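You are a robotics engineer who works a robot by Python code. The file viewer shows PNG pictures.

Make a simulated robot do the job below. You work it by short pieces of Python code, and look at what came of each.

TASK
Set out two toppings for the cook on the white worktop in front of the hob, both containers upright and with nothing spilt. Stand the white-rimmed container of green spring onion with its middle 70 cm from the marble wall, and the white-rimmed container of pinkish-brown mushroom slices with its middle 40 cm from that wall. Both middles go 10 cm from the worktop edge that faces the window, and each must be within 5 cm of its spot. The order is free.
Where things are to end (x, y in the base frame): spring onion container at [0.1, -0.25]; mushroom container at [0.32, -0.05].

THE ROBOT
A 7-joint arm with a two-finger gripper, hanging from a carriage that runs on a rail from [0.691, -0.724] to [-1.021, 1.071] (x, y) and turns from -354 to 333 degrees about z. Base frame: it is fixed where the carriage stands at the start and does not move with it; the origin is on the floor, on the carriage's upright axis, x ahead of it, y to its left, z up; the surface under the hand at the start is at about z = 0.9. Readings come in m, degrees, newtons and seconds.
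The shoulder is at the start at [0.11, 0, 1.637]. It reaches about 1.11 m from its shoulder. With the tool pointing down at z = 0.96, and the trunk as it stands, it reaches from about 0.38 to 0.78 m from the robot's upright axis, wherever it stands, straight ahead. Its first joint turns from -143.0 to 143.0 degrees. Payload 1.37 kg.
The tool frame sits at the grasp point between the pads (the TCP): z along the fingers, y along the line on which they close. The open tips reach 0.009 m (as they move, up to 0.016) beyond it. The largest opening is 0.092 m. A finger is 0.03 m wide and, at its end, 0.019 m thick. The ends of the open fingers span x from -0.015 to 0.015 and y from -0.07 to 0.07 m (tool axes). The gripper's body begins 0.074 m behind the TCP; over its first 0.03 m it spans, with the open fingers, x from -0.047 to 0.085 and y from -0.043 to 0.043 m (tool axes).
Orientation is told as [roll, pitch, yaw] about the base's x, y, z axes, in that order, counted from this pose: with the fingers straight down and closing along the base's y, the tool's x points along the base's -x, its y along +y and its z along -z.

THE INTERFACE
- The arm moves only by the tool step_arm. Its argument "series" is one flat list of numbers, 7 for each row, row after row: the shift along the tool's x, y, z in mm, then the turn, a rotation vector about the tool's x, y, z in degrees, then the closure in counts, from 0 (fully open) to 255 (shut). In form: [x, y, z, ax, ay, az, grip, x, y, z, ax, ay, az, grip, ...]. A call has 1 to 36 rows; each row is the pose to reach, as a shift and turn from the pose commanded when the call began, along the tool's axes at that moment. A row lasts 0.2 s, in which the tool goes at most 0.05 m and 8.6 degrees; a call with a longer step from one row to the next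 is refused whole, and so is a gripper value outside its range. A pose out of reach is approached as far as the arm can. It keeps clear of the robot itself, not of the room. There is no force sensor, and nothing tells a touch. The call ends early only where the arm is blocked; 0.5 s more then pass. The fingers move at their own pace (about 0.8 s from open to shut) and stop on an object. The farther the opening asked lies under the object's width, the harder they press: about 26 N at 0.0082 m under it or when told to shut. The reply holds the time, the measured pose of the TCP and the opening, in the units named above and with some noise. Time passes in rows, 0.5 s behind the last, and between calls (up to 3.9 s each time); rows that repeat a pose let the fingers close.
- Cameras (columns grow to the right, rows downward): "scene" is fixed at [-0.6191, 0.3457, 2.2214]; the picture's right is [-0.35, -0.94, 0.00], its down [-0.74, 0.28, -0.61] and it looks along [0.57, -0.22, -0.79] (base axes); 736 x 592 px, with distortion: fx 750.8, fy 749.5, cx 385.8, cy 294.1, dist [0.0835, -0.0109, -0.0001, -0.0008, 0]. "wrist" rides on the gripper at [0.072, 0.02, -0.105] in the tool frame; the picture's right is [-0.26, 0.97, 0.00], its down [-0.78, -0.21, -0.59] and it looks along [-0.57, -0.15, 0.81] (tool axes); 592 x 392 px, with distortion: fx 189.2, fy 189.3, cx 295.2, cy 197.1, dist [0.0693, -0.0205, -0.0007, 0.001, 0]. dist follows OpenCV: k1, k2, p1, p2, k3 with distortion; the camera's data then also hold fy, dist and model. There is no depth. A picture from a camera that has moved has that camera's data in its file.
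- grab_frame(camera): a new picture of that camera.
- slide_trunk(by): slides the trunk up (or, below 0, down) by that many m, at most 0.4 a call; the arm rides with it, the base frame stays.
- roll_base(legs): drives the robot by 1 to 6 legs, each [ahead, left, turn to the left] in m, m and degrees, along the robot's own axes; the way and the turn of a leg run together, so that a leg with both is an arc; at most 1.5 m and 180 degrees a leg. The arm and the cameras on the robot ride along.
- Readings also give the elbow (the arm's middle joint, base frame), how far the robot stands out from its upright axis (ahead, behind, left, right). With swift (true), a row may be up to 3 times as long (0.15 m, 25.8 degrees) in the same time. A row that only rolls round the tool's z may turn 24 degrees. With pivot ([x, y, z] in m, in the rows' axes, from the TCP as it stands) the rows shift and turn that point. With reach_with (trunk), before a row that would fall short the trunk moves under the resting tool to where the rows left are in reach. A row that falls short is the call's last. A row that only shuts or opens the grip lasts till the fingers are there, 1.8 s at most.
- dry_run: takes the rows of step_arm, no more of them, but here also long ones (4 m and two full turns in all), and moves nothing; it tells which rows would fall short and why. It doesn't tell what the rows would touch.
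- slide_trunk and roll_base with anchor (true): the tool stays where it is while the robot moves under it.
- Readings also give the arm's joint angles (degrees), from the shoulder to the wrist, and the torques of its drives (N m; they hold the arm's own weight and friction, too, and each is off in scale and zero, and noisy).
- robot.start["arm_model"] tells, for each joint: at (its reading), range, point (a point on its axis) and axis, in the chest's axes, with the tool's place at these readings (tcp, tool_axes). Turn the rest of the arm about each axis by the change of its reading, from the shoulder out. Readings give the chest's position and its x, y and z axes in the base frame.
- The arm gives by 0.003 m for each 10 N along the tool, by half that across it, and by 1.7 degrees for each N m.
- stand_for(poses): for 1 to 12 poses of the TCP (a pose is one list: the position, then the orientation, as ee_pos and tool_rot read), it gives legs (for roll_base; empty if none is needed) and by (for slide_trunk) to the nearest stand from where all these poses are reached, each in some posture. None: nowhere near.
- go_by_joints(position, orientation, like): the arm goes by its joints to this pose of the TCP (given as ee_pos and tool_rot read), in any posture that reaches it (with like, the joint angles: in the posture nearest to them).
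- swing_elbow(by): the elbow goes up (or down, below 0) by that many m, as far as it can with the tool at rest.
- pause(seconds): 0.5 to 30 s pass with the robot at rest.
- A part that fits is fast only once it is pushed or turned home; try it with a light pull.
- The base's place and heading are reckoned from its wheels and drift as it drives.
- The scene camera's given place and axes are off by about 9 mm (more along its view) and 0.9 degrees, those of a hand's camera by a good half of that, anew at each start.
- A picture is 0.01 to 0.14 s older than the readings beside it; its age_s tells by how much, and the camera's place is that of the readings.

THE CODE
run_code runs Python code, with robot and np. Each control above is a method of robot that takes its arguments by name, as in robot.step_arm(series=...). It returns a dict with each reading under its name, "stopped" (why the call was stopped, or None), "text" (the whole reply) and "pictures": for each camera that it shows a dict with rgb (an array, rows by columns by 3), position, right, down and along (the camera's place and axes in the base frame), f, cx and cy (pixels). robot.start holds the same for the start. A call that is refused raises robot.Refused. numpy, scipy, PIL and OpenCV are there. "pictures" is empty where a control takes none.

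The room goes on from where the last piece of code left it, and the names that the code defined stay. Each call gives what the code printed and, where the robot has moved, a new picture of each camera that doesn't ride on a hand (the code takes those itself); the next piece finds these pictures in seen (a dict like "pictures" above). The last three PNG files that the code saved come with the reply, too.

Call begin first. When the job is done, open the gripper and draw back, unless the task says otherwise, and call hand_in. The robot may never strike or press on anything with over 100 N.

Request:
begin()

```text
The code runs in /workdir/runs/start0.
time: 0.0
ee_pos: [-0.3839, 0.4778, 1.4149]
tool_rot: [-0.1, 0.1, 0.0]
grip_width: 0.0915
joint angles: [-111.5, 37.4, -15.4, 2.2, 12.6, -39.2, 146.3]
joint torques: [-2.17, 20.64, 2.01, 4.72, 0.14, 0.17, -0.23]
elbow: [-0.2001, 0.3526, 1.634]
trunk travel left (down, up): [-0.469, 0.112]
robot x, y, heading: [-0.0013, -0.0009, 0.2]
stands out: [0.319, 0.483, 0.549, 0.102]
chest position: [-0.0004, 0.0003, 1.5523]
chest axes: [[1.0, 0.0, 0.0], [0.0, 1.0, 0.0], [0.0, 0.0, 1.0]]
at 0 s; pictures: scene
```

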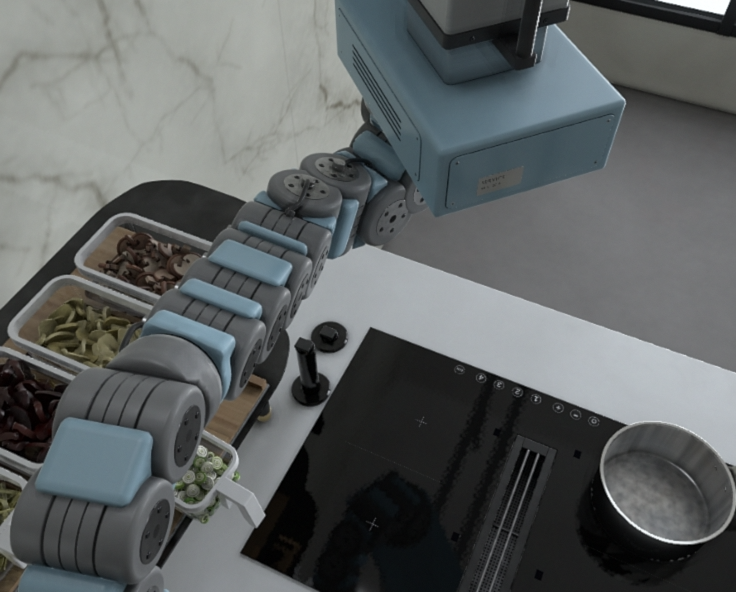

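```python
from PIL import Image
import json
for k,v in robot.start.items():
    if k!='pictures': print(k,v)
for k,v in robot.start['pictures'].items():
    print(k,{a:b for a,b in v.items() if a!='rgb'})
r=robot.grab_frame(camera='wrist')
print(r['text'])
p=r['pictures']['wrist']
print({a:b for a,b in p.items() if a!='rgb'})
Image.fromarray(p['rgb']).resize((1184,784),Image.LANCZOS).save('w.png')
Image.fromarray(robot.start['pictures']['scene']['rgb']).resize((1472,1184),Image.LANCZOS).save('s.png')
```

```text
stopped None
text time: 0.0
ee_pos: [-0.3839, 0.4778, 1.4149]
tool_rot: [-0.1, 0.1, 0.0]
grip_width: 0.0915
joint angles: [-111.5, 37.4, -15.4, 2.2, 12.6, -39.2, 146.3]
joint torques: [-2.17, 20.64, 2.01, 4.72, 0.14, 0.17, -0.23]
elbow: [-0.2001, 0.3526, 1.634]
trunk travel left (down, up): [-0.469, 0.112]
robot x, y, heading: [-0.0013, -0.0009, 0.2]
stands out: [0.319, 0.483, 0.549, 0.102]
chest position: [-0.0004, 0.0003, 1.5523]
chest axes: [[1.0, 0.0, 0.0], [0.0, 1.0, 0.0], [0.0, 0.0, 1.0]]
time 0.0
ee_pos [-0.3839, 0.4778, 1.4149]
tool_rot [-0.1, 0.1, 0.0]
grip_width 0.0915
joint angles [-111.5, 37.4, -15.4, 2.2, 12.6, -39.2, 146.3]
joint torques [-2.17, 20.64, 2.01, 4.72, 0.14, 0.17, -0.23]
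elbow [-0.2001, 0.3526, 1.634]
trunk travel left (down, up) [-0.469, 0.112]
robot x, y, heading [-0.0013, -0.0009, 0.2]
stands out [0.319, 0.483, 0.549, 0.102]
chest position [-0.0004, 0.0003, 1.5523]
chest axes [[1.0, 0.0, 0.0], [0.0, 1.0, 0.0], [0.0, 0.0, 1.0]]
arm_model {'at': [-111.47, 37.43, -15.39, 2.21, 12.65, -39.23, 146.28], 'range': [[-141.0, 141.0], [-24.0, 37.0], [-36.0, 36.0], [-17.0, 37.0], [-164.0, 164.0], [-39.0, 39.0], [-172.0, 172.0]], 'point': [[0.11, 0.0, 0.085], [0.0707, 0.0998, -0.0719], [0.0085, 0.2085, -0.0211], [-0.198, 0.3532, 0.0822], [-0.2482, 0.3867, 0.1138], [-0.3845, 0.4776, 0.0756], [-0.3844, 0.4776, 0.0156]], 'axis': [[0.0, 0.0, -1.0], [2.7917, 1.0983, 0.0], [-0.2779, 0.7063, -1.8504], [2.5047, 3.0204, 0.7768], [-0.7368, 0.4915, 0.4643], [1.6653, 2.4953, 0.0008], [0.0005, 0.0, -1.0]], 'slides': [False, False, False, False, False, False, False], 'tcp': [-0.3844, 0.4776, -0.1374], 'tool_axes': [[-1.0, 0.0, -0.0005], [0.0, 1.0, 0.0], [0.0005, 0.0, -1.0]]}
scene {'position': array([-0.6191,  0.3457,  2.2214]), 'right': array([-0.3547, -0.935 ,  0.    ]), 'down': array([-0.7396,  0.2806, -0.6118]), 'along': array([ 0.572, -0.217, -0.791]), 'f': 750.8, 'cx': 385.8, 'cy': 294.1, 'fy': 749.5, 'dist': array([ 0.0835, -0.0109, -0.0001, -0.0008,  0.    ]), 'model': 'radial', 'age_s': 0.093}
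wrist {'position': array([-0.4559,  0.4967,  1.5193]), 'right': array([ 0.2622,  0.965 , -0.0012]), 'down': array([ 0.7801, -0.2112,  0.589 ]), 'along': array([ 0.5681, -0.1554, -0.8081]), 'f': 189.2, 'cx': 295.2, 'cy': 197.1, 'fy': 189.3, 'dist': array([ 0.0693, -0.0205, -0.0007,  0.001 ,  0.    ]), 'model': 'radial', 'age_s': 0.035}
taken
{'position': array([-0.4559,  0.4967,  1.5193]), 'right': array([ 0.2622,  0.965 , -0.0012]), 'down': array([ 0.7801, -0.2112,  0.589 ]), 'along': array([ 0.5681, -0.1554, -0.8081]), 'f': 189.2, 'cx': 295.2, 'cy': 197.1, 'fy': 189.3, 'dist': array([ 0.0693, -0.0205, -0.0007,  0.001 ,  0.    ]), 'model': 'radial', 'age_s': 0.035}
at 0 s; pictures: w.png, s.png
```

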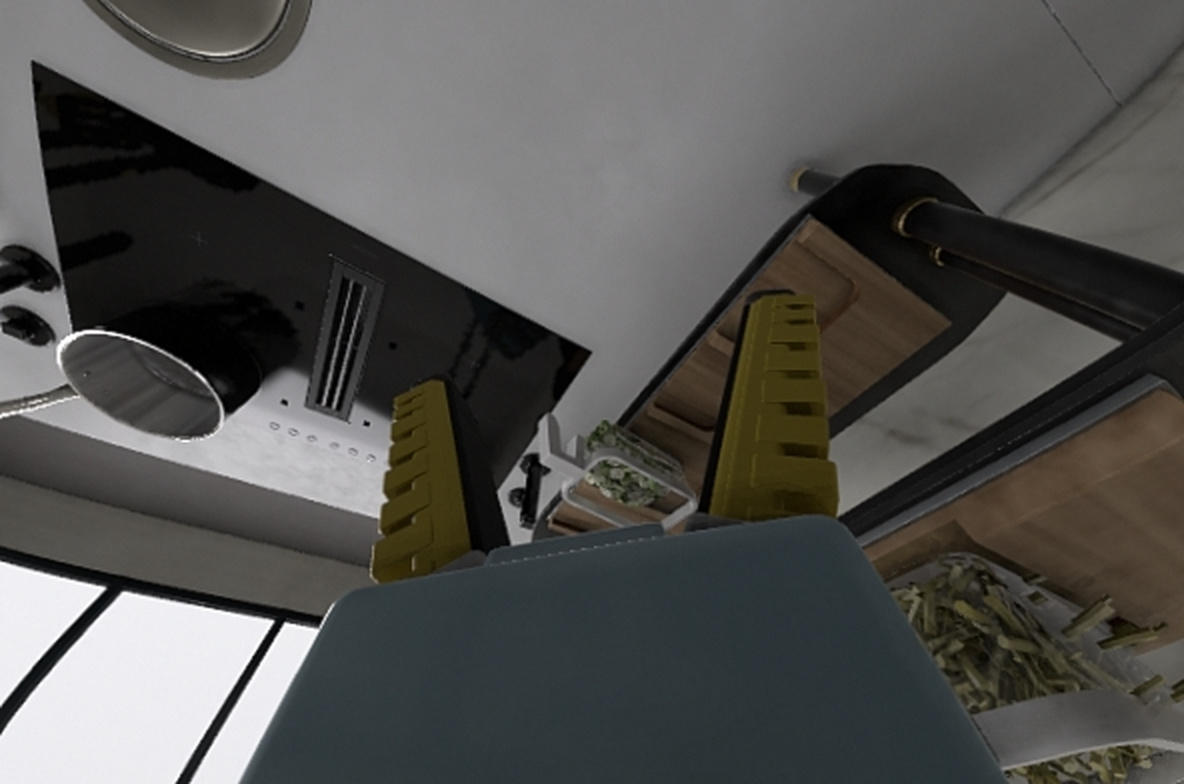

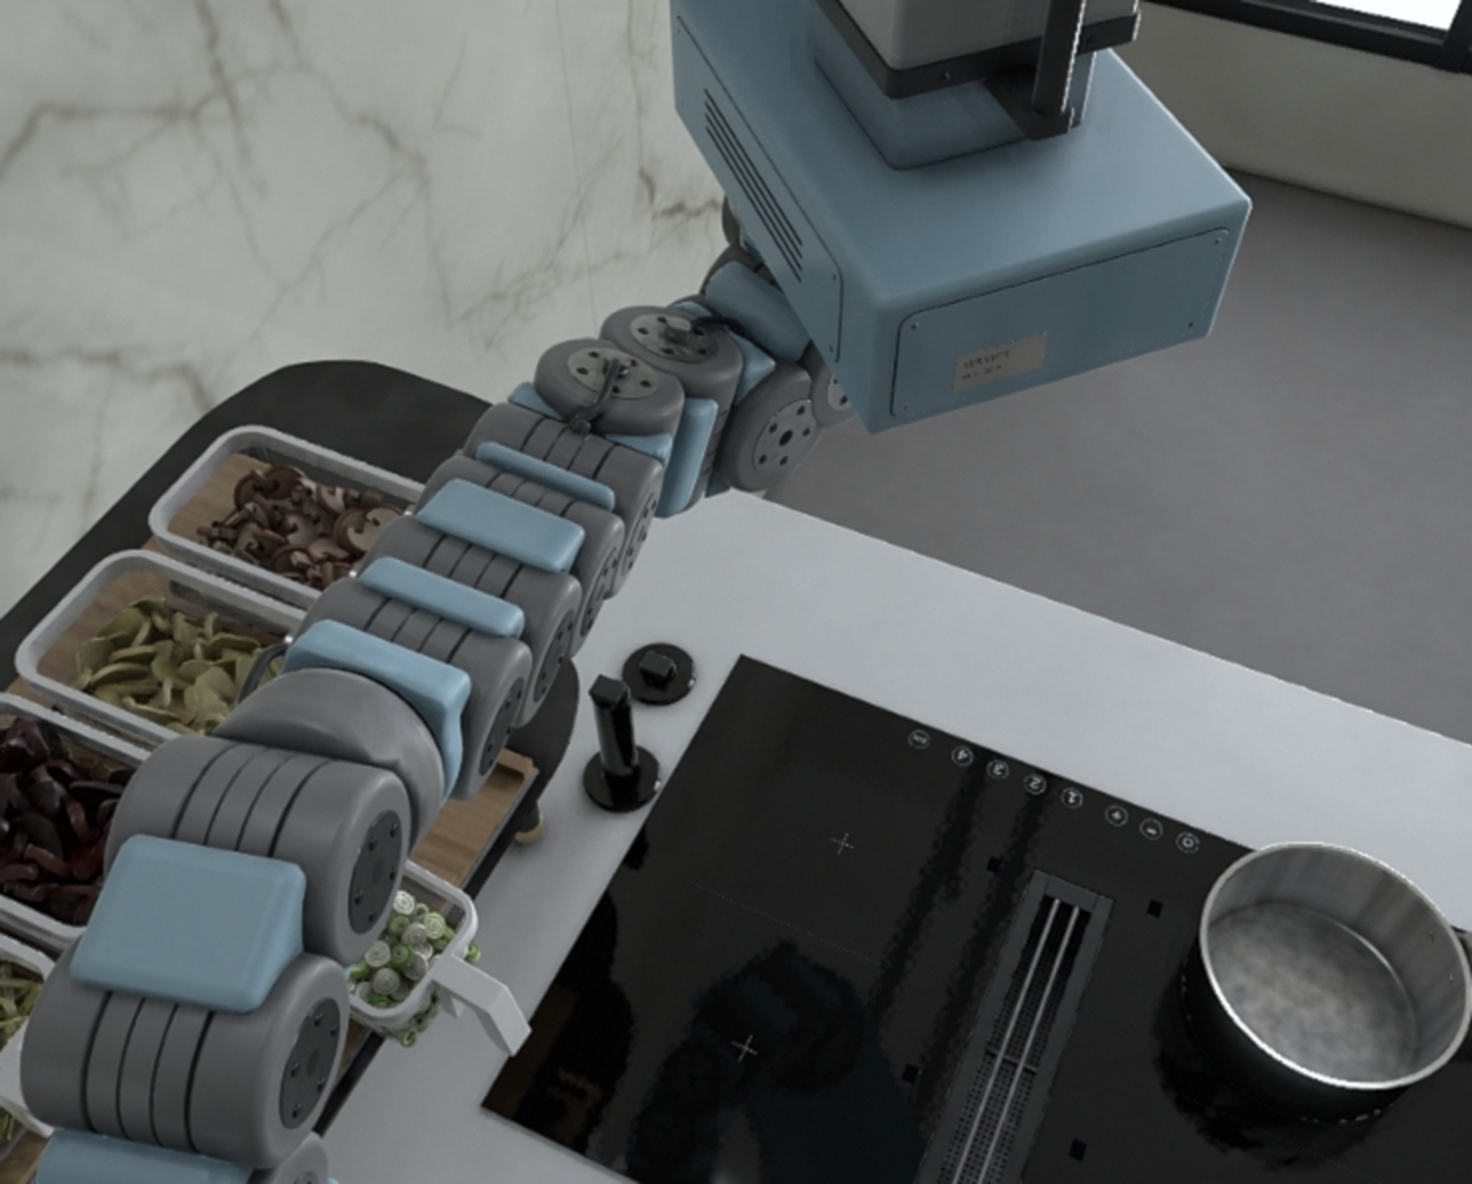

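```python
import cv2
from scipy.spatial.transform import Rotation as Rot
U=np.array([1.795,1.712,0]);U/=np.linalg.norm(U); V=np.array([-U[1],U[0],0]); Z=np.array([0,0,1.])
W=np.array([U,V,Z])  # base->uvz
def uvz(p): return W@np.asarray(p,float)
def xyz(q): return W.T@np.asarray(q,float)
def K(p): return np.array([[p['f'],0,p['cx']],[0,p['fy'],p['cy']],[0,0,1]])
def ray(p,px):
    n=cv2.undistortPointsIter(np.array([[px]],float),K(p),np.array(p['dist']),None,None,(3,100,1e-9))[0,0]
    d=p['right']*n[0]+p['down']*n[1]+p['along']
    return d/np.linalg.norm(d)
def onz(p,px,z):
    d=ray(p,px); return p['position']+d*(z-p['position'][2])/d[2]
def proj(p,P):
    P=np.atleast_2d(P)-p['position']
    c=np.stack([P@p['right'],P@p['down'],P@p['along']],1)
    return cv2.projectPoints(c,np.zeros(3),np.zeros(3),K(p),np.array(p['dist']))[0][:,0]
def tri(obs):
    A=np.zeros((3,3));b=np.zeros(3)
    for p,px in obs:
        d=ray(p,px);M=np.eye(3)-np.outer(d,d);A+=M;b+=M@p['position']
    P=np.linalg.solve(A,b)
    return P,[np.round(proj(p,P)[0]-px,1) for p,px in obs]
np.set_printoptions(precision=4,suppress=True)
s0=robot.start['pictures']['scene']; w0=p
for n,px in dict(hobNW=(371,328),hobSW=(241,552),edge1=(380,249),edge2=(735,373),knob=(329,337),post=(310,389)).items():
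    print(n,uvz(onz(s0,px,0.9)))
print('hob corner',[uvz(tri([(s0,(241,552)),(w0,(296,176))])[0])],tri([(s0,(241,552)),(w0,(296,176))])[1])
P,e=tri([(s0,(261,522)),(w0,(274,207))]);print('handle',uvz(P),e)
print(uvz([0.1,-0.25,0]),uvz([0.32,-0.05,0]),uvz(robot.start['ee_pos']),uvz(s0['position']))
print(uvz(onz(w0,(100,20),0.9)))
```

```text
hobNW [ 0.2207 -0.1474  0.9   ]
hobSW [0.2136 0.3769 0.9   ]
edge1 [ 0.3016 -0.3587  0.9   ]
edge2 [-0.4937 -0.3673  0.9   ]
knob [ 0.291  -0.0878  0.9   ]
post [0.2652 0.041  0.9   ]
hob corner [array([0.1971, 0.3844, 0.9278])] [array([3.5, 2.5]), array([1.5, 1.3])]
handle [0.1281 0.3844 1.1447] [array([2.4, 1.6]), array([1.3, 1. ])]
[-0.1002 -0.2499  0.    ] [ 0.1971 -0.257   0.    ] [0.052  0.6107 1.4149] [-0.2094  0.6775  2.2214]
[-0.408   0.4877  0.9   ]
at 0 s; pictures: none, as the robot has not moved
```

```python
D=np.diag([-1.,1,-1])
def Rof(rpy): return Rot.from_euler('xyz',rpy,degrees=True).as_matrix()@D
def rpyof(R): return Rot.from_matrix(R@D).as_euler('xyz',degrees=True)
last=robot.start
def show(r):
    global last
    last=r
    print('stopped',r['stopped'],'t',r['time'],'uvz',uvz(r['ee_pos']),'rot',r['tool_rot'],'grip',r['grip_width'])
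    print(' joints',r['joint angles'],'elbow',uvz(r['elbow']),'base',r['robot x, y, heading'],'trunk',r['trunk travel left (down, up)'])
def snap(cam='wrist',name=None,s=2,crop=None):
    p=robot.grab_frame(camera=cam)['pictures'][cam]
    im=Image.fromarray(p['rgb'])
    if crop: im=im.crop(crop)
    im.resize((im.width*s,im.height*s),Image.LANCZOS).save(name or cam[0]+'.png')
    return p
r=robot.roll_base(legs=[[0,0,50]]);show(r);print(r['text'])
w1=snap(); s1=snap('scene')
```

```text
stopped None t 2.6 uvz [-0.4417  0.4264  1.415 ] rot [0.2, -0.2, 50.9] grip 0.0915
 joints [-111.5, 37.5, -15.4, 2.2, 12.6, -39.2, 146.3] elbow [-0.2403  0.3253  1.6363] base [-0.0034, 0.0026, 50.9] trunk [-0.469, 0.112]
time: 2.6
ee_pos: [-0.6139, 0.0037, 1.415]
tool_rot: [0.2, -0.2, 50.9]
grip_width: 0.0915
joint angles: [-111.5, 37.5, -15.4, 2.2, 12.6, -39.2, 146.3]
joint torques: [-1.27, 19.83, 2.75, 4.3, 0.19, 0.29, -0.18]
elbow: [-0.3984, 0.0696, 1.6363]
trunk travel left (down, up): [-0.469, 0.112]
robot x, y, heading: [-0.0034, 0.0026, 50.9]
stands out: [0.318, 0.483, 0.549, 0.102]
chest position: [-0.0004, 0.0003, 1.5523]
chest axes: [[0.6308, 0.7759, 0.0], [-0.7759, 0.6308, 0.0], [0.0, 0.0, 1.0]]
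at 3 s; pictures: scene, w.png, s.png
```

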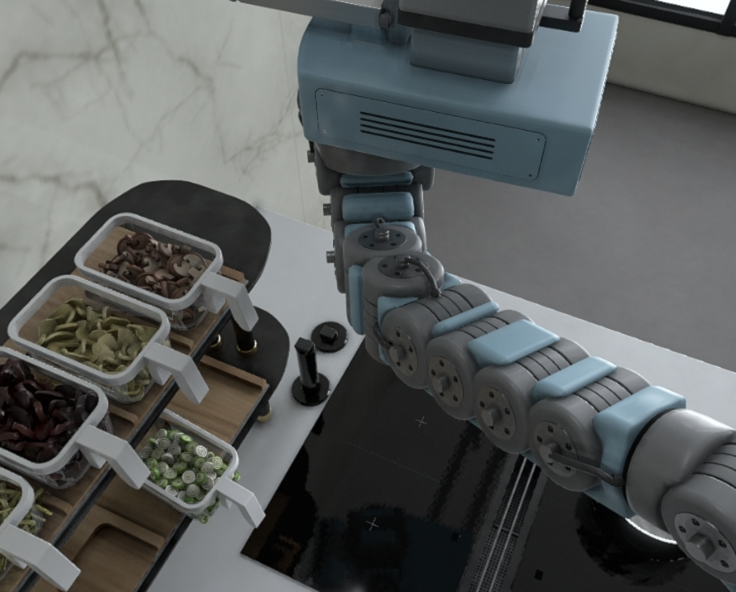

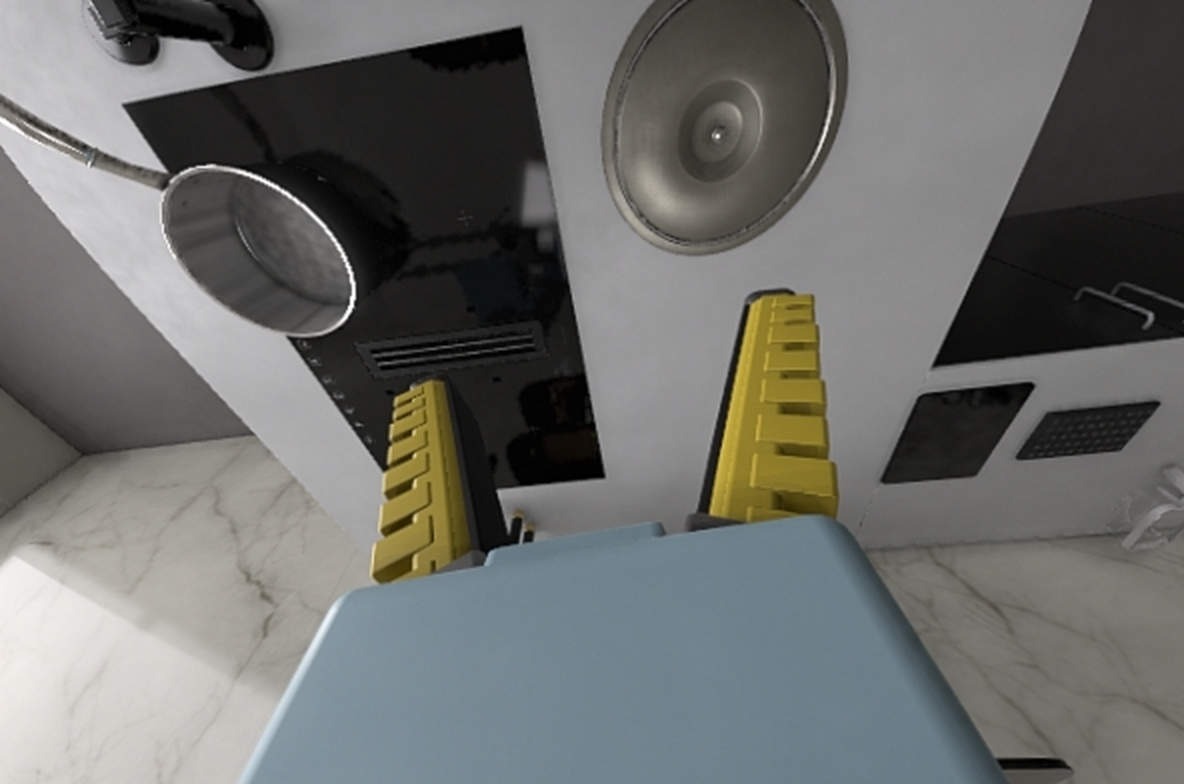

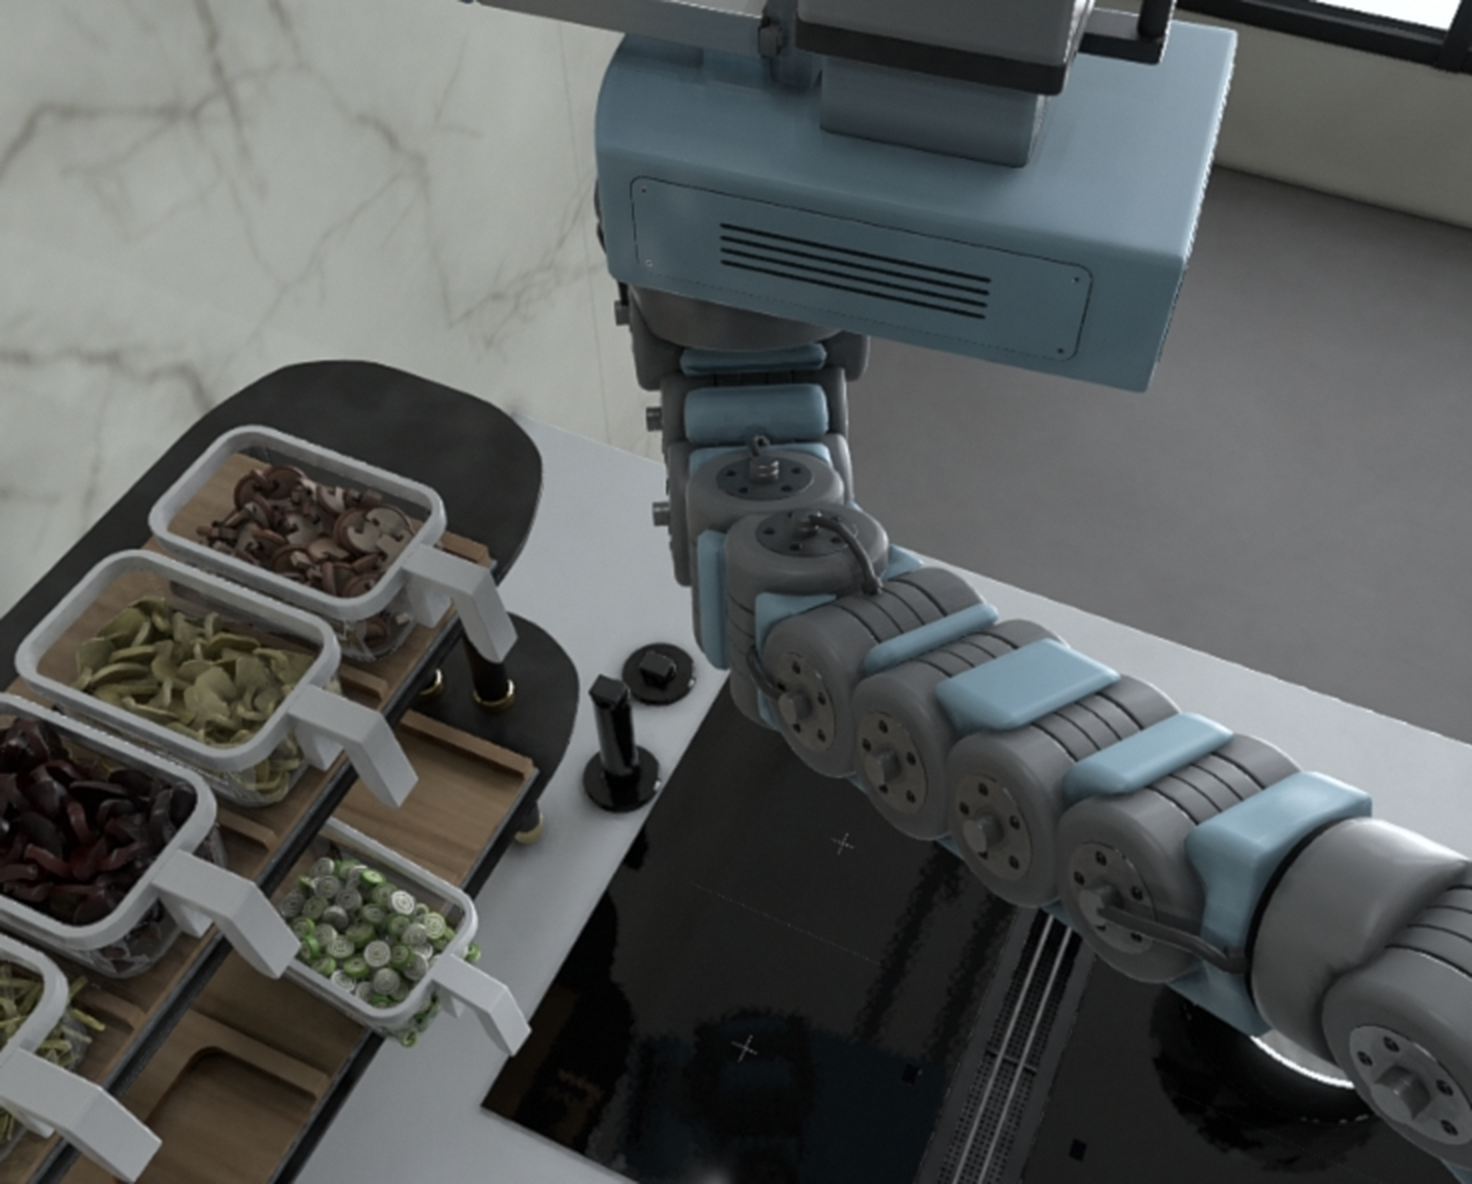

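```python
def crop(p,box,s,name):
    im=Image.fromarray(p['rgb']).crop(box); im.resize((im.width*s,im.height*s),Image.BICUBIC).save(name)
crop(s1,(60,190,290,370),5,'a.png'); crop(s1,(90,380,290,570),5,'b.png')
YU=np.degrees(np.arctan2(U[1],U[0]));print(YU)
def Rtool(tilt,yaw=0,camtop=True,roll=0):
    # fingers point toward +u (turned by yaw), tilt degrees from straight down
    a=np.radians(yaw);h=U*np.cos(a)+V*np.sin(a);t=np.radians(tilt)
    z=-Z*np.cos(t)+h*np.sin(t); x=h*np.cos(t)+Z*np.sin(t)
    if not camtop: x=-x
    R=np.array([x,np.cross(z,x),z]).T
    return R@Rot.from_euler('z',roll,degrees=True).as_matrix()
def pose(q,R): return list(map(float,xyz(q)))+list(map(float,rpyof(R)))
for ct in (True,False):
  for q,t in [((-0.05,0.35,1.35),60),((0.15,0.37,1.17),60),((0.15,0.37,1.17),90),((0.22,0.3,1.42),45)]:
    r=robot.stand_for(poses=[pose(q,Rtool(t,camtop=ct))]);print(ct,q,t,r['text'])
```

```text
43.64423664165093
True (-0.05, 0.35, 1.35) 60 legs: [[-0.019, -0.149, 0.0]]
by: 0.1
True (0.15, 0.37, 1.17) 60 legs: []
by: 0.0
code4:16: UserWarning: Gimbal lock detected. Setting third angle to zero since it is not possible to uniquely determine all angles.
  r=robot.stand_for(poses=[pose(q,Rtool(t,camtop=ct))]);print(ct,q,t,r['text'])
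True (0.15, 0.37, 1.17) 90 legs: []
by: 0.0
True (0.22, 0.3, 1.42) 45 legs: []
by: 0.0
False (-0.05, 0.35, 1.35) 60 legs: [[-0.019, -0.149, 0.0]]
by: 0.1
False (0.15, 0.37, 1.17) 60 legs: []
by: 0.0
False (0.15, 0.37, 1.17) 90 legs: []
by: 0.0
False (0.22, 0.3, 1.42) 45 legs: []
by: 0.0
at 3 s; pictures: scene, a.png, b.png
```

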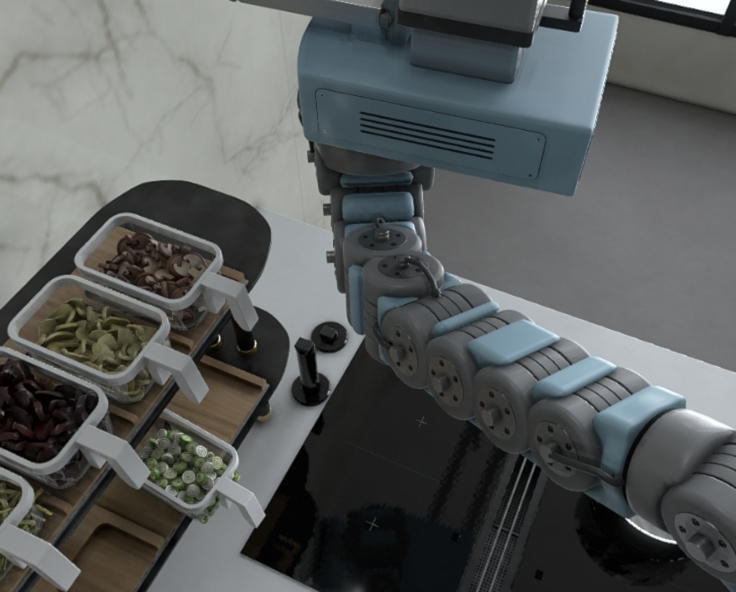

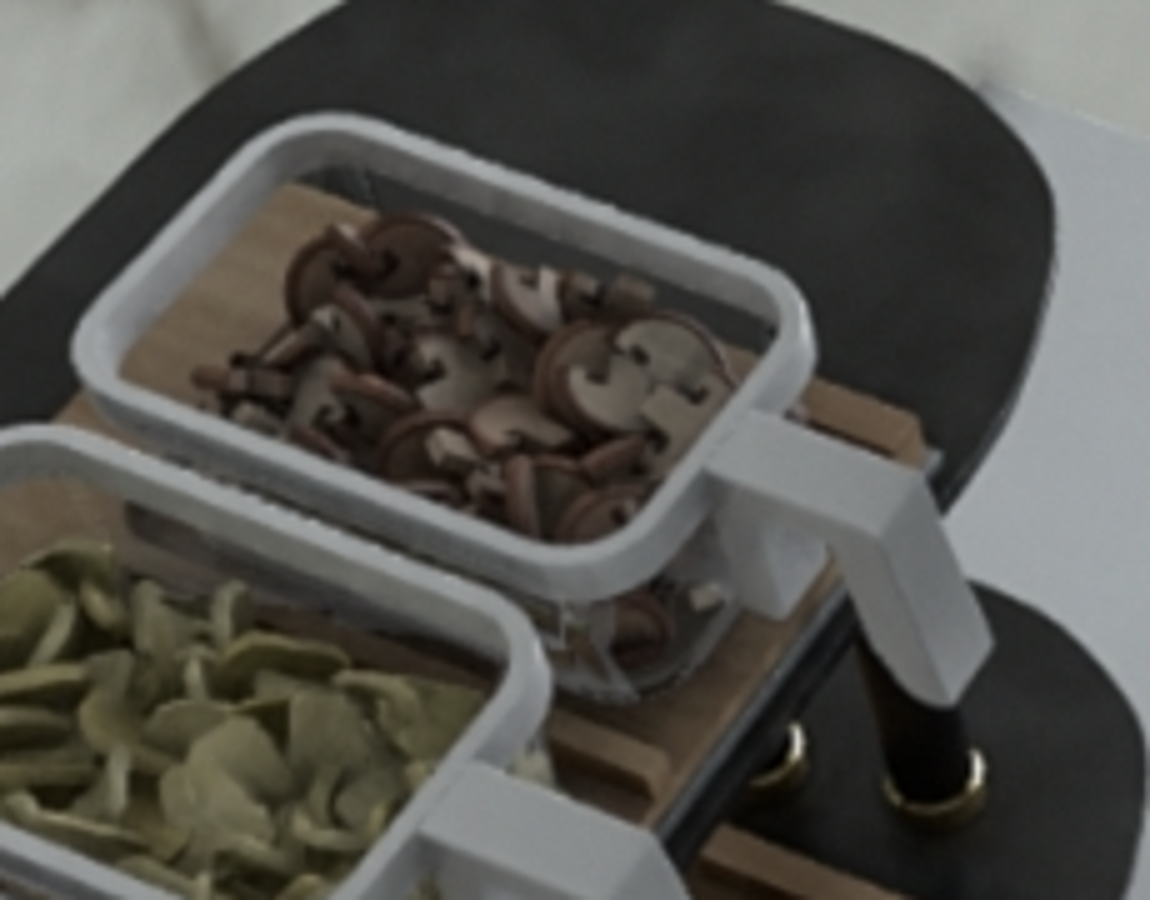

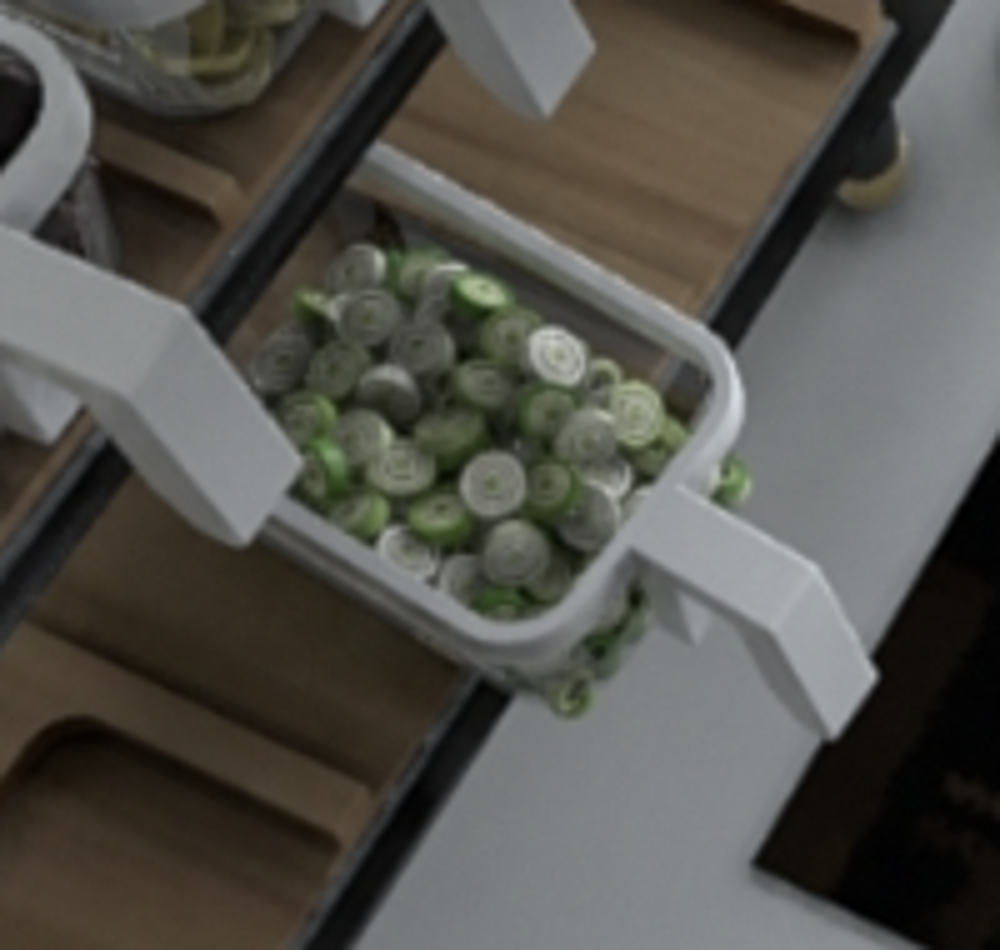

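```python
AM=robot.start['arm_model']
def fk(j,chest_p=None,chest_R=None):
    if chest_p is None: chest_p=np.array(last['chest position']);chest_R=np.array(last['chest axes']).T
    R=np.eye(3);t=np.zeros(3);pts=[]
    for i in range(7):
        p=np.array(AM['point'][i]);a=np.array(AM['axis'][i])
        pts.append(R@p+t)
        Ri=Rot.from_rotvec(a*np.radians(j[i]-AM['at'][i])).as_matrix()
        t=R@(p-Ri@p)+t;R=R@Ri
    pts.append(R@np.array(AM['tcp'])+t)
    return np.array(pts)@chest_R.T+chest_p, chest_R@R@np.array(AM['tool_axes']).T
print(fk(last['joint angles'])[0]@W.T)
def cur(): return np.array(last['ee_pos']),Rof(last['tool_rot'])
def rows_to(P,R,grip,n=None,P0=None,R0=None,step=0.025,ang=5,ease=True):
    if P0 is None: P0,R0=cur()
    d=R0.T@(P-P0); rv=Rot.from_matrix(R0.T@R).as_rotvec(degrees=True)
    if n is None: n=int(np.ceil(max(np.linalg.norm(d)/step,np.linalg.norm(rv)/ang,2)))
    s=np.arange(1,n+1)/n
    if ease: s=0.5*s+0.5*(0.5-0.5*np.cos(np.pi*s))
    return [float(x) for k in s for x in list(d*1000*k)+list(rv*k)+[grip]]
for ct in (True,False):
    R=Rtool(50,camtop=ct)
    r=robot.dry_run(series=rows_to(xyz((-0.05,0.48,1.2)),R,0,n=12));print(r['text'])
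```

```text
[[ 0.109   0.0144  1.6373]
 [ 0.0574  0.1084  1.4804]
 [-0.018   0.2082  1.5317]
 [-0.241   0.3251  1.6357]
 [-0.295   0.3519  1.6674]
 [-0.4417  0.425   1.6296]
 [-0.4417  0.4252  1.5696]
 [-0.4421  0.4259  1.4166]]
would fall short: row 2, 3, 4, 5, 6, 7, 8, 9, 10, 11, 12 (row 2: joint 2, 6 at its end (1 is at the shoulder); short by 0.014 m and 6.0 degrees; the last pose is in reach with the trunk moved by 0.05 m; with reach_with the robot looks for a place from which the rows are in reach)
would fall short: row 1, 2, 3, 4, 5, 6, 7, 8, 9, 10, 11, 12 (row 1: joint 2, 6 at its end (1 is at the shoulder); short by 0.01 m and 1.0 degrees; the last pose is in reach with the trunk moved by 0.05 m; with reach_with the robot looks for a place from which the rows are in reach)
at 3 s; pictures: scene
```

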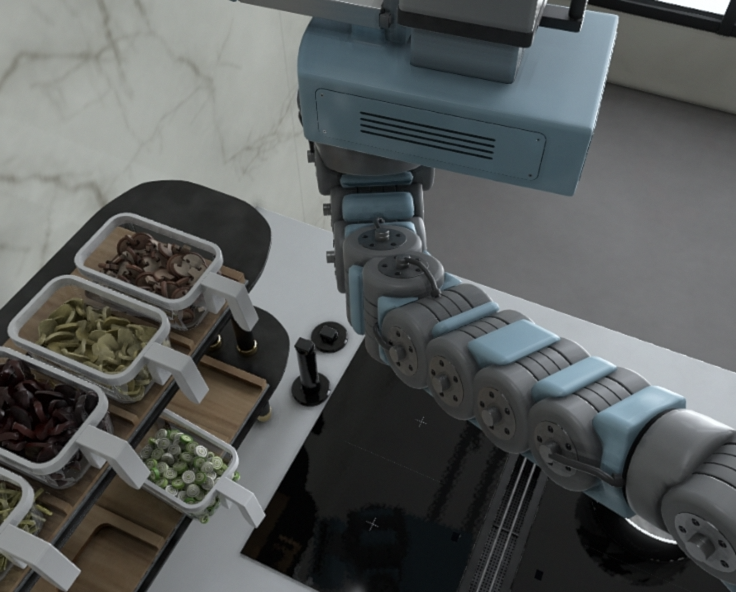

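```python
from scipy.optimize import least_squares
RG=np.array(AM['range']);MID=RG.mean(1);HALF=(RG[:,1]-RG[:,0])/2
def chest(v,head,dz): return xyz((0,v,1.5523+dz)),Rot.from_euler('z',head,degrees=True).as_matrix()
def ik(P,R,ch,j0,wm=0.002):
    def f(j):
        pts,Rr=fk(j,*ch)
        return np.r_[(pts[-1]-P)*10,Rot.from_matrix(R.T@Rr).as_rotvec()*2,wm*10*((j-MID)/HALF)**3]
    s=least_squares(f,np.clip(j0,RG[:,0]+.1,RG[:,1]-.1),bounds=(RG[:,0],RG[:,1]),x_scale=HALF,max_nfev=60)
    return s.x,np.linalg.norm(s.fun[:6])
rng=np.random.default_rng(0)
def iks(P,R,ch,n=8):
    out=[]
    for k in range(n):
        j,e=ik(P,R,ch,MID+HALF*rng.uniform(-.7,.7,7))
        if e<0.02 and not any(np.abs(j-o).max()<10 for o in out): out.append(j)
    return sorted(out,key=lambda j:np.abs((j-MID)/HALF).max())
import time
t=time.time()
for v in (0,-0.2):
  for dz in (0,0.1):
    for q,tl in [((-0.02,0.42,1.25),55),((0.15,0.37,1.15),60),((0.2,0.28,1.37),60)]:
        ch=chest(v,90,dz)
        o=iks(xyz(q),Rtool(tl),ch,5)
        print(v,dz,q,[np.round(j).tolist() for j in o[:2]])
print(time.time()-t)
```

```text
0 0 (-0.02, 0.42, 1.25) [[-48.0, 6.0, -26.0, 30.0, 66.0, 31.0, 48.0], [119.0, -21.0, 6.0, -9.0, -61.0, 39.0, 98.0]]
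0 0 (0.15, 0.37, 1.15) [[-56.0, 5.0, -27.0, 32.0, -122.0, -29.0, -133.0]]
0 0 (0.2, 0.28, 1.37) []
0 0.1 (-0.02, 0.42, 1.25) [[-42.0, 1.0, -25.0, 26.0, 76.0, 29.0, 74.0], [68.0, -17.0, -17.0, -5.0, -24.0, 37.0, 123.0]]
0 0.1 (0.15, 0.37, 1.15) [[-14.0, -7.0, -17.0, 26.0, 88.0, 18.0, 81.0], [-1.0, -12.0, -23.0, 26.0, 67.0, 11.0, 90.0]]
0 0.1 (0.2, 0.28, 1.37) []
-0.2 0 (-0.02, 0.42, 1.25) [[-101.0, 31.0, 32.0, -13.0, 107.0, 20.0, 135.0], [-35.0, 16.0, -20.0, 13.0, 96.0, 37.0, 86.0]]
-0.2 0 (0.15, 0.37, 1.15) [[-41.0, 10.0, -23.0, 21.0, -108.0, -35.0, -113.0], [-85.0, 27.0, 33.0, -17.0, 79.0, 15.0, 160.0]]
-0.2 0 (0.2, 0.28, 1.37) [[-20.0, 13.0, -26.0, 33.0, 77.0, 28.0, 6.0], [-43.0, 20.0, -28.0, 30.0, -136.0, -31.0, -169.0]]
-0.2 0.1 (-0.02, 0.42, 1.25) [[-93.0, 27.0, 13.0, -6.0, -45.0, -29.0, -52.0], [-36.0, 14.0, -17.0, 9.0, 103.0, 34.0, 106.0]]
-0.2 0.1 (0.15, 0.37, 1.15) [[-14.0, 5.0, -18.0, 14.0, 82.0, 25.0, 95.0], [-98.0, 19.0, 22.0, -4.0, -38.0, -23.0, -57.0]]
-0.2 0.1 (0.2, 0.28, 1.37) [[-19.0, 6.0, -23.0, 30.0, 87.0, 25.0, 29.0]]
5.8466479778289795
at 3 s; pictures: none, as the robot has not moved
```

```python
def rail(dv,turn=0,anchor=False):
    h=np.radians(last['robot x, y, heading'][2]);d=V*dv
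    legs=[]
    if abs(dv)>1e-4: legs.append([float(d[0]*np.cos(h)+d[1]*np.sin(h)),float(-d[0]*np.sin(h)+d[1]*np.cos(h)),0])
    if turn: legs.append([0,0,float(turn)])
    r=robot.roll_base(legs=legs,anchor=anchor) if anchor else robot.roll_base(legs=legs)
    show(r);return r
show(robot.slide_trunk(by=0.1))
rail(-0.25,39)
def chnow(): return np.array(last['chest position']),np.array(last['chest axes']).T
P=xyz((-0.05,0.42,1.25));R=Rtool(55)
for j in iks(P,R,chnow(),10): print(np.round(j),np.round(fk(j)[0]@W.T,2).tolist())
s2=snap('scene')
```

```text
stopped None t 4.4 uvz [-0.441   0.426   1.5137] rot [0.0, 0.0, 50.8] grip 0.0915
 joints [-111.8, 37.5, -15.1, 2.1, 12.6, -39.2, 146.1] elbow [-0.2421  0.3261  1.7358] base [-0.0034, 0.0026, 50.8] trunk [-0.569, 0.012]
stopped None t 8.1 uvz [-0.6105 -0.194   1.5143] rot [0.0, -0.2, 89.7] grip 0.0915
 joints [-111.9, 37.6, -15.1, 2.1, 12.6, -39.2, 146.0] elbow [-0.3917 -0.1461  1.7342] base [0.1718, -0.1797, 89.7] trunk [-0.567, 0.014]
[-50.  19.  -8.   3. 121.  32. 120.] [[0.08, -0.17, 1.74], [0.06, -0.06, 1.58], [0.04, 0.05, 1.5], [-0.07, 0.26, 1.37], [-0.09, 0.32, 1.35], [-0.22, 0.42, 1.37], [-0.18, 0.42, 1.34], [-0.05, 0.42, 1.25]]
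[-78.  26.   2.  -3. -45. -33. -54.] [[0.08, -0.17, 1.74], [0.01, -0.08, 1.58], [-0.07, 0.02, 1.55], [-0.21, 0.25, 1.52], [-0.25, 0.3, 1.49], [-0.22, 0.42, 1.37], [-0.18, 0.42, 1.34], [-0.05, 0.42, 1.25]]
at 8 s; pictures: scene, s.png
```

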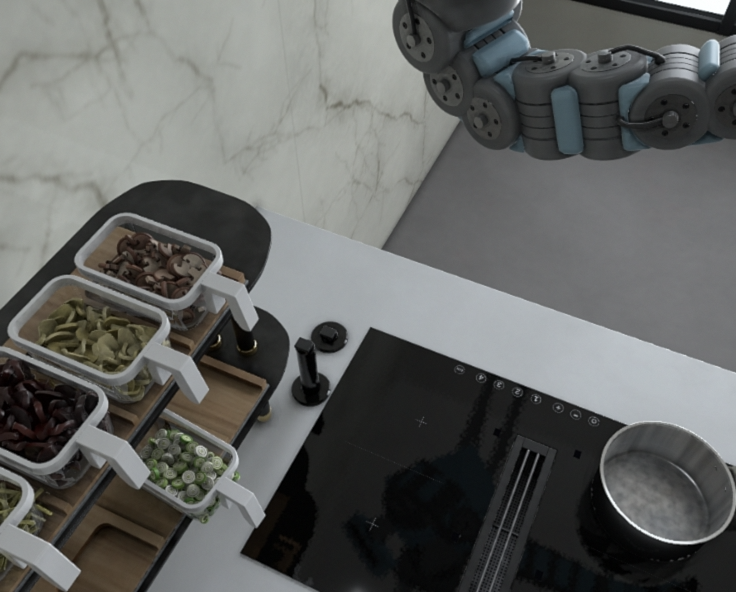

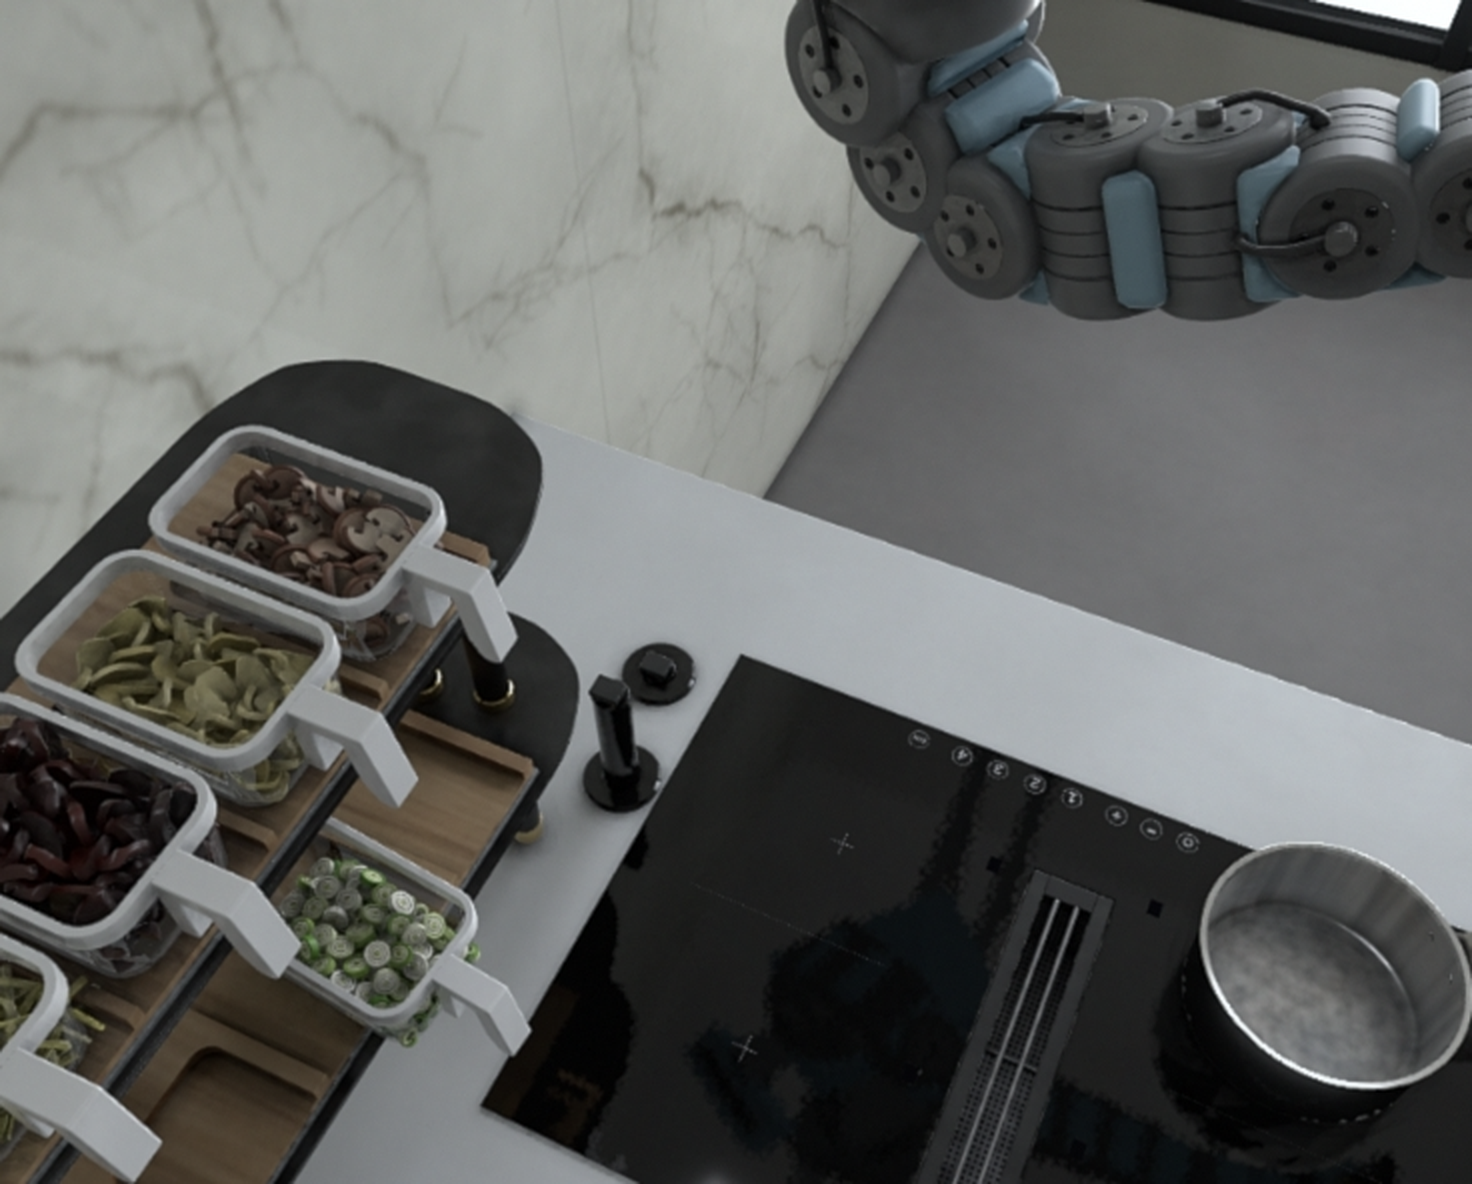

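```python
P=xyz((-0.12,0.40,1.30));R=Rtool(55)
j,e=ik(P,R,chnow(),np.array([-50,19,-8,3,121,32,120.]));print(j,e)
j0=np.array(last['joint angles'])
path=np.array([uvz(fk(j0+(j-j0)*s)[0][-1]) for s in np.linspace(0,1,11)]);print(path)
if path[:,0].max()<0.0 and path[:,2].min()>1.15:
    r=robot.go_by_joints(position=list(P),orientation=list(rpyof(R)),like=list(j));show(r)
    print(uvz(fk(last['joint angles'])[0][-1]))
    w2=snap()
```

```text
[-55.3527  20.663   -9.3276   2.2308 124.6936  34.3642 122.8182] 0.00013298456642631237
[[-0.6118 -0.1949  1.5173]
 [-0.6782 -0.1912  1.4924]
 [-0.7397 -0.1617  1.5028]
 [-0.7855 -0.0877  1.5348]
 [-0.7985  0.0343  1.5662]
 [-0.7621  0.1872  1.5748]
 [-0.6699  0.3377  1.5479]
 [-0.5321  0.4485  1.4876]
 [-0.3743  0.4936  1.4103]
 [-0.2285  0.4701  1.3403]
 [-0.12    0.4     1.3   ]]
stopped the arm was blocked; the commanded pose is now the measured one t 11.9 uvz [-0.5576  0.0658  1.327 ] rot [-27.1, 1.6, 35.6] grip 0.0915
 joints [-79.0, 29.3, -15.5, 3.6, 26.7, -35.7, 170.8] elbow [-0.3144  0.1147  1.5617] base [0.1719, -0.1798, 89.8] trunk [-0.562, 0.019]
[-0.5614  0.0711  1.3334]
at 12 s; pictures: scene, w.png
```

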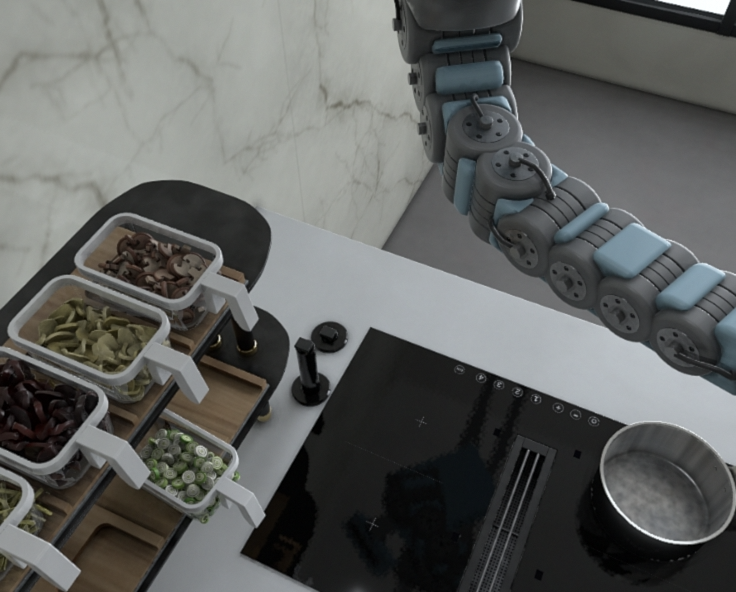

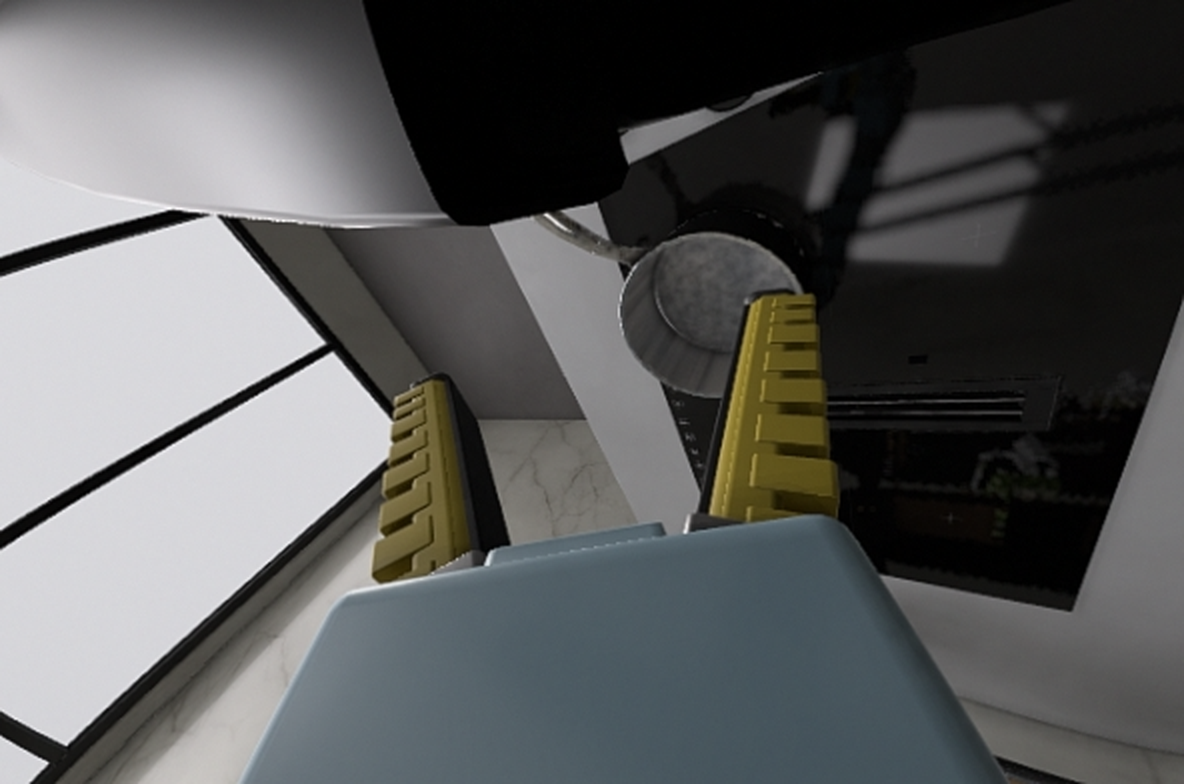

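```python
print(r['text'])
print(uvz(w2['position']))
for px in [(100,50),(230,108),(310,90),(500,10),(0,80)]: print(px,uvz(ray(w2,px)))
print('post base',uvz(onz(w1,(122,18),0.9)),uvz(onz(w0,(14,135),0.9)), uvz(onz(w1,(65,18),0.9)))
print('pot',uvz(onz(s2,(668,483),1.02)))
print(cur()[1].T@W.T)
```

```text
time: 11.9
ee_pos: [-0.4489, -0.3372, 1.327]
tool_rot: [-27.1, 1.6, 35.6]
grip_width: 0.0915
joint angles: [-79.0, 29.3, -15.5, 3.6, 26.7, -35.7, 170.8]
joint torques: [-1.6, 18.02, -0.81, 4.72, 1.24, 0.01, -0.18]
elbow: [-0.3067, -0.134, 1.5617]
trunk travel left (down, up): [-0.562, 0.019]
robot x, y, heading: [0.1719, -0.1798, 89.8]
stands out: [0.318, 0.22, 0.743, 0.1]
chest position: [0.1711, -0.1817, 1.6445]
chest axes: [[0.0038, 1.0, 0.0], [-1.0, 0.0038, 0.0001], [0.0001, 0.0, 1.0]]
stopped: the arm was blocked; the commanded pose is now the measured one
[-0.6172  0.1394  1.4138]
(100, 50) [-0.2989 -0.8561 -0.4216]
(230, 108) [-0.0163 -0.7286 -0.6847]
(310, 90) [ 0.0514 -0.4351 -0.8989]
(500, 10) [ 0.0609  0.1652 -0.9844]
(0, 80) [-0.2909 -0.9393 -0.1819]
post base [-0.6314  0.0478  0.9   ] [-0.6356  0.0345  0.9   ] [-0.6511 -0.0844  0.9   ]
pot [-0.4064 -0.0037  1.02  ]
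[[-0.9898  0.1399  0.0279]
 [ 0.112   0.8832 -0.4554]
 [-0.0884 -0.4476 -0.8899]]
at 12 s; pictures: none, as the robot has not moved
```

```python
def move(q,R=None,grip=0,n=None,dry=True,**k):
    P0,R0=cur()
    if R is None: R=R0
    rows=rows_to(xyz(q),R,grip,n=n,**k)
    if dry:
        d=robot.dry_run(series=rows)
        if 'fall short' in d['text'] and not d['text'].startswith('no'): 
            print('DRY',d['text']); return None
    r=robot.step_arm(series=rows);show(r);return r
q=uvz(cur()[0])
d=robot.dry_run(series=rows_to(xyz(q+[0.08,0.03,0.04]),cur()[1],0,n=8));print(d)
```

```text
{'stopped': None, 'text': 'every row is in reach', 'every row is in reach': '', 'pictures': {}}
at 12 s; pictures: scene
```

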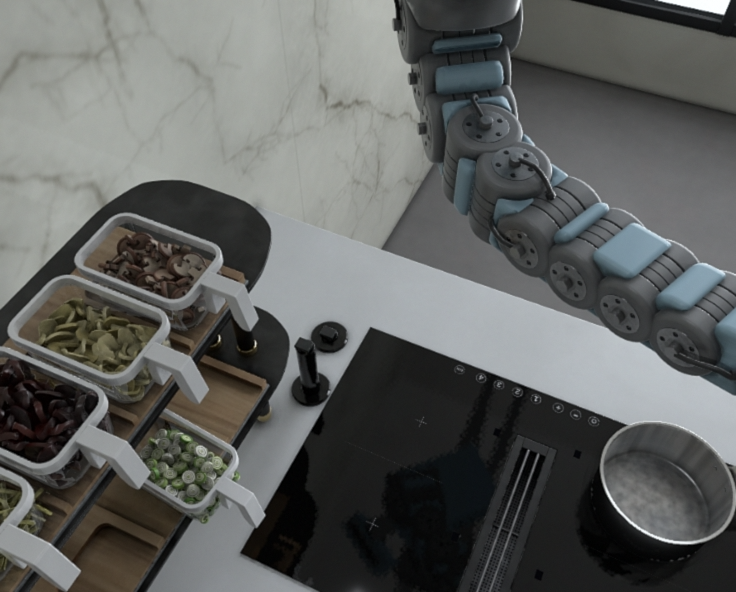

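```python
def move(q,R=None,grip=0,n=None,dry=True,**k):
    P0,R0=cur()
    if R is None: R=R0
    rows=rows_to(xyz(q),R,grip,n=n,**k)
    if dry:
        d=robot.dry_run(series=rows)
        if not d['text'].startswith('every row is in reach'): 
            print('DRY',d['text']); return None
    r=robot.step_arm(series=rows);show(r);return r
move(q+[0.08,0.03,0.04],n=10)
w3=snap()
```

```text
stopped None t 15.0 uvz [-0.4762  0.0962  1.3679] rot [-27.4, 1.2, 35.5] grip 0.0915
 joints [-51.1, 34.1, -29.8, 0.7, 38.1, -34.3, 170.9] elbow [-0.2373  0.1557  1.6172] base [0.1718, -0.1797, 89.8] trunk [-0.562, 0.019]
at 15 s; pictures: scene, w.png
```

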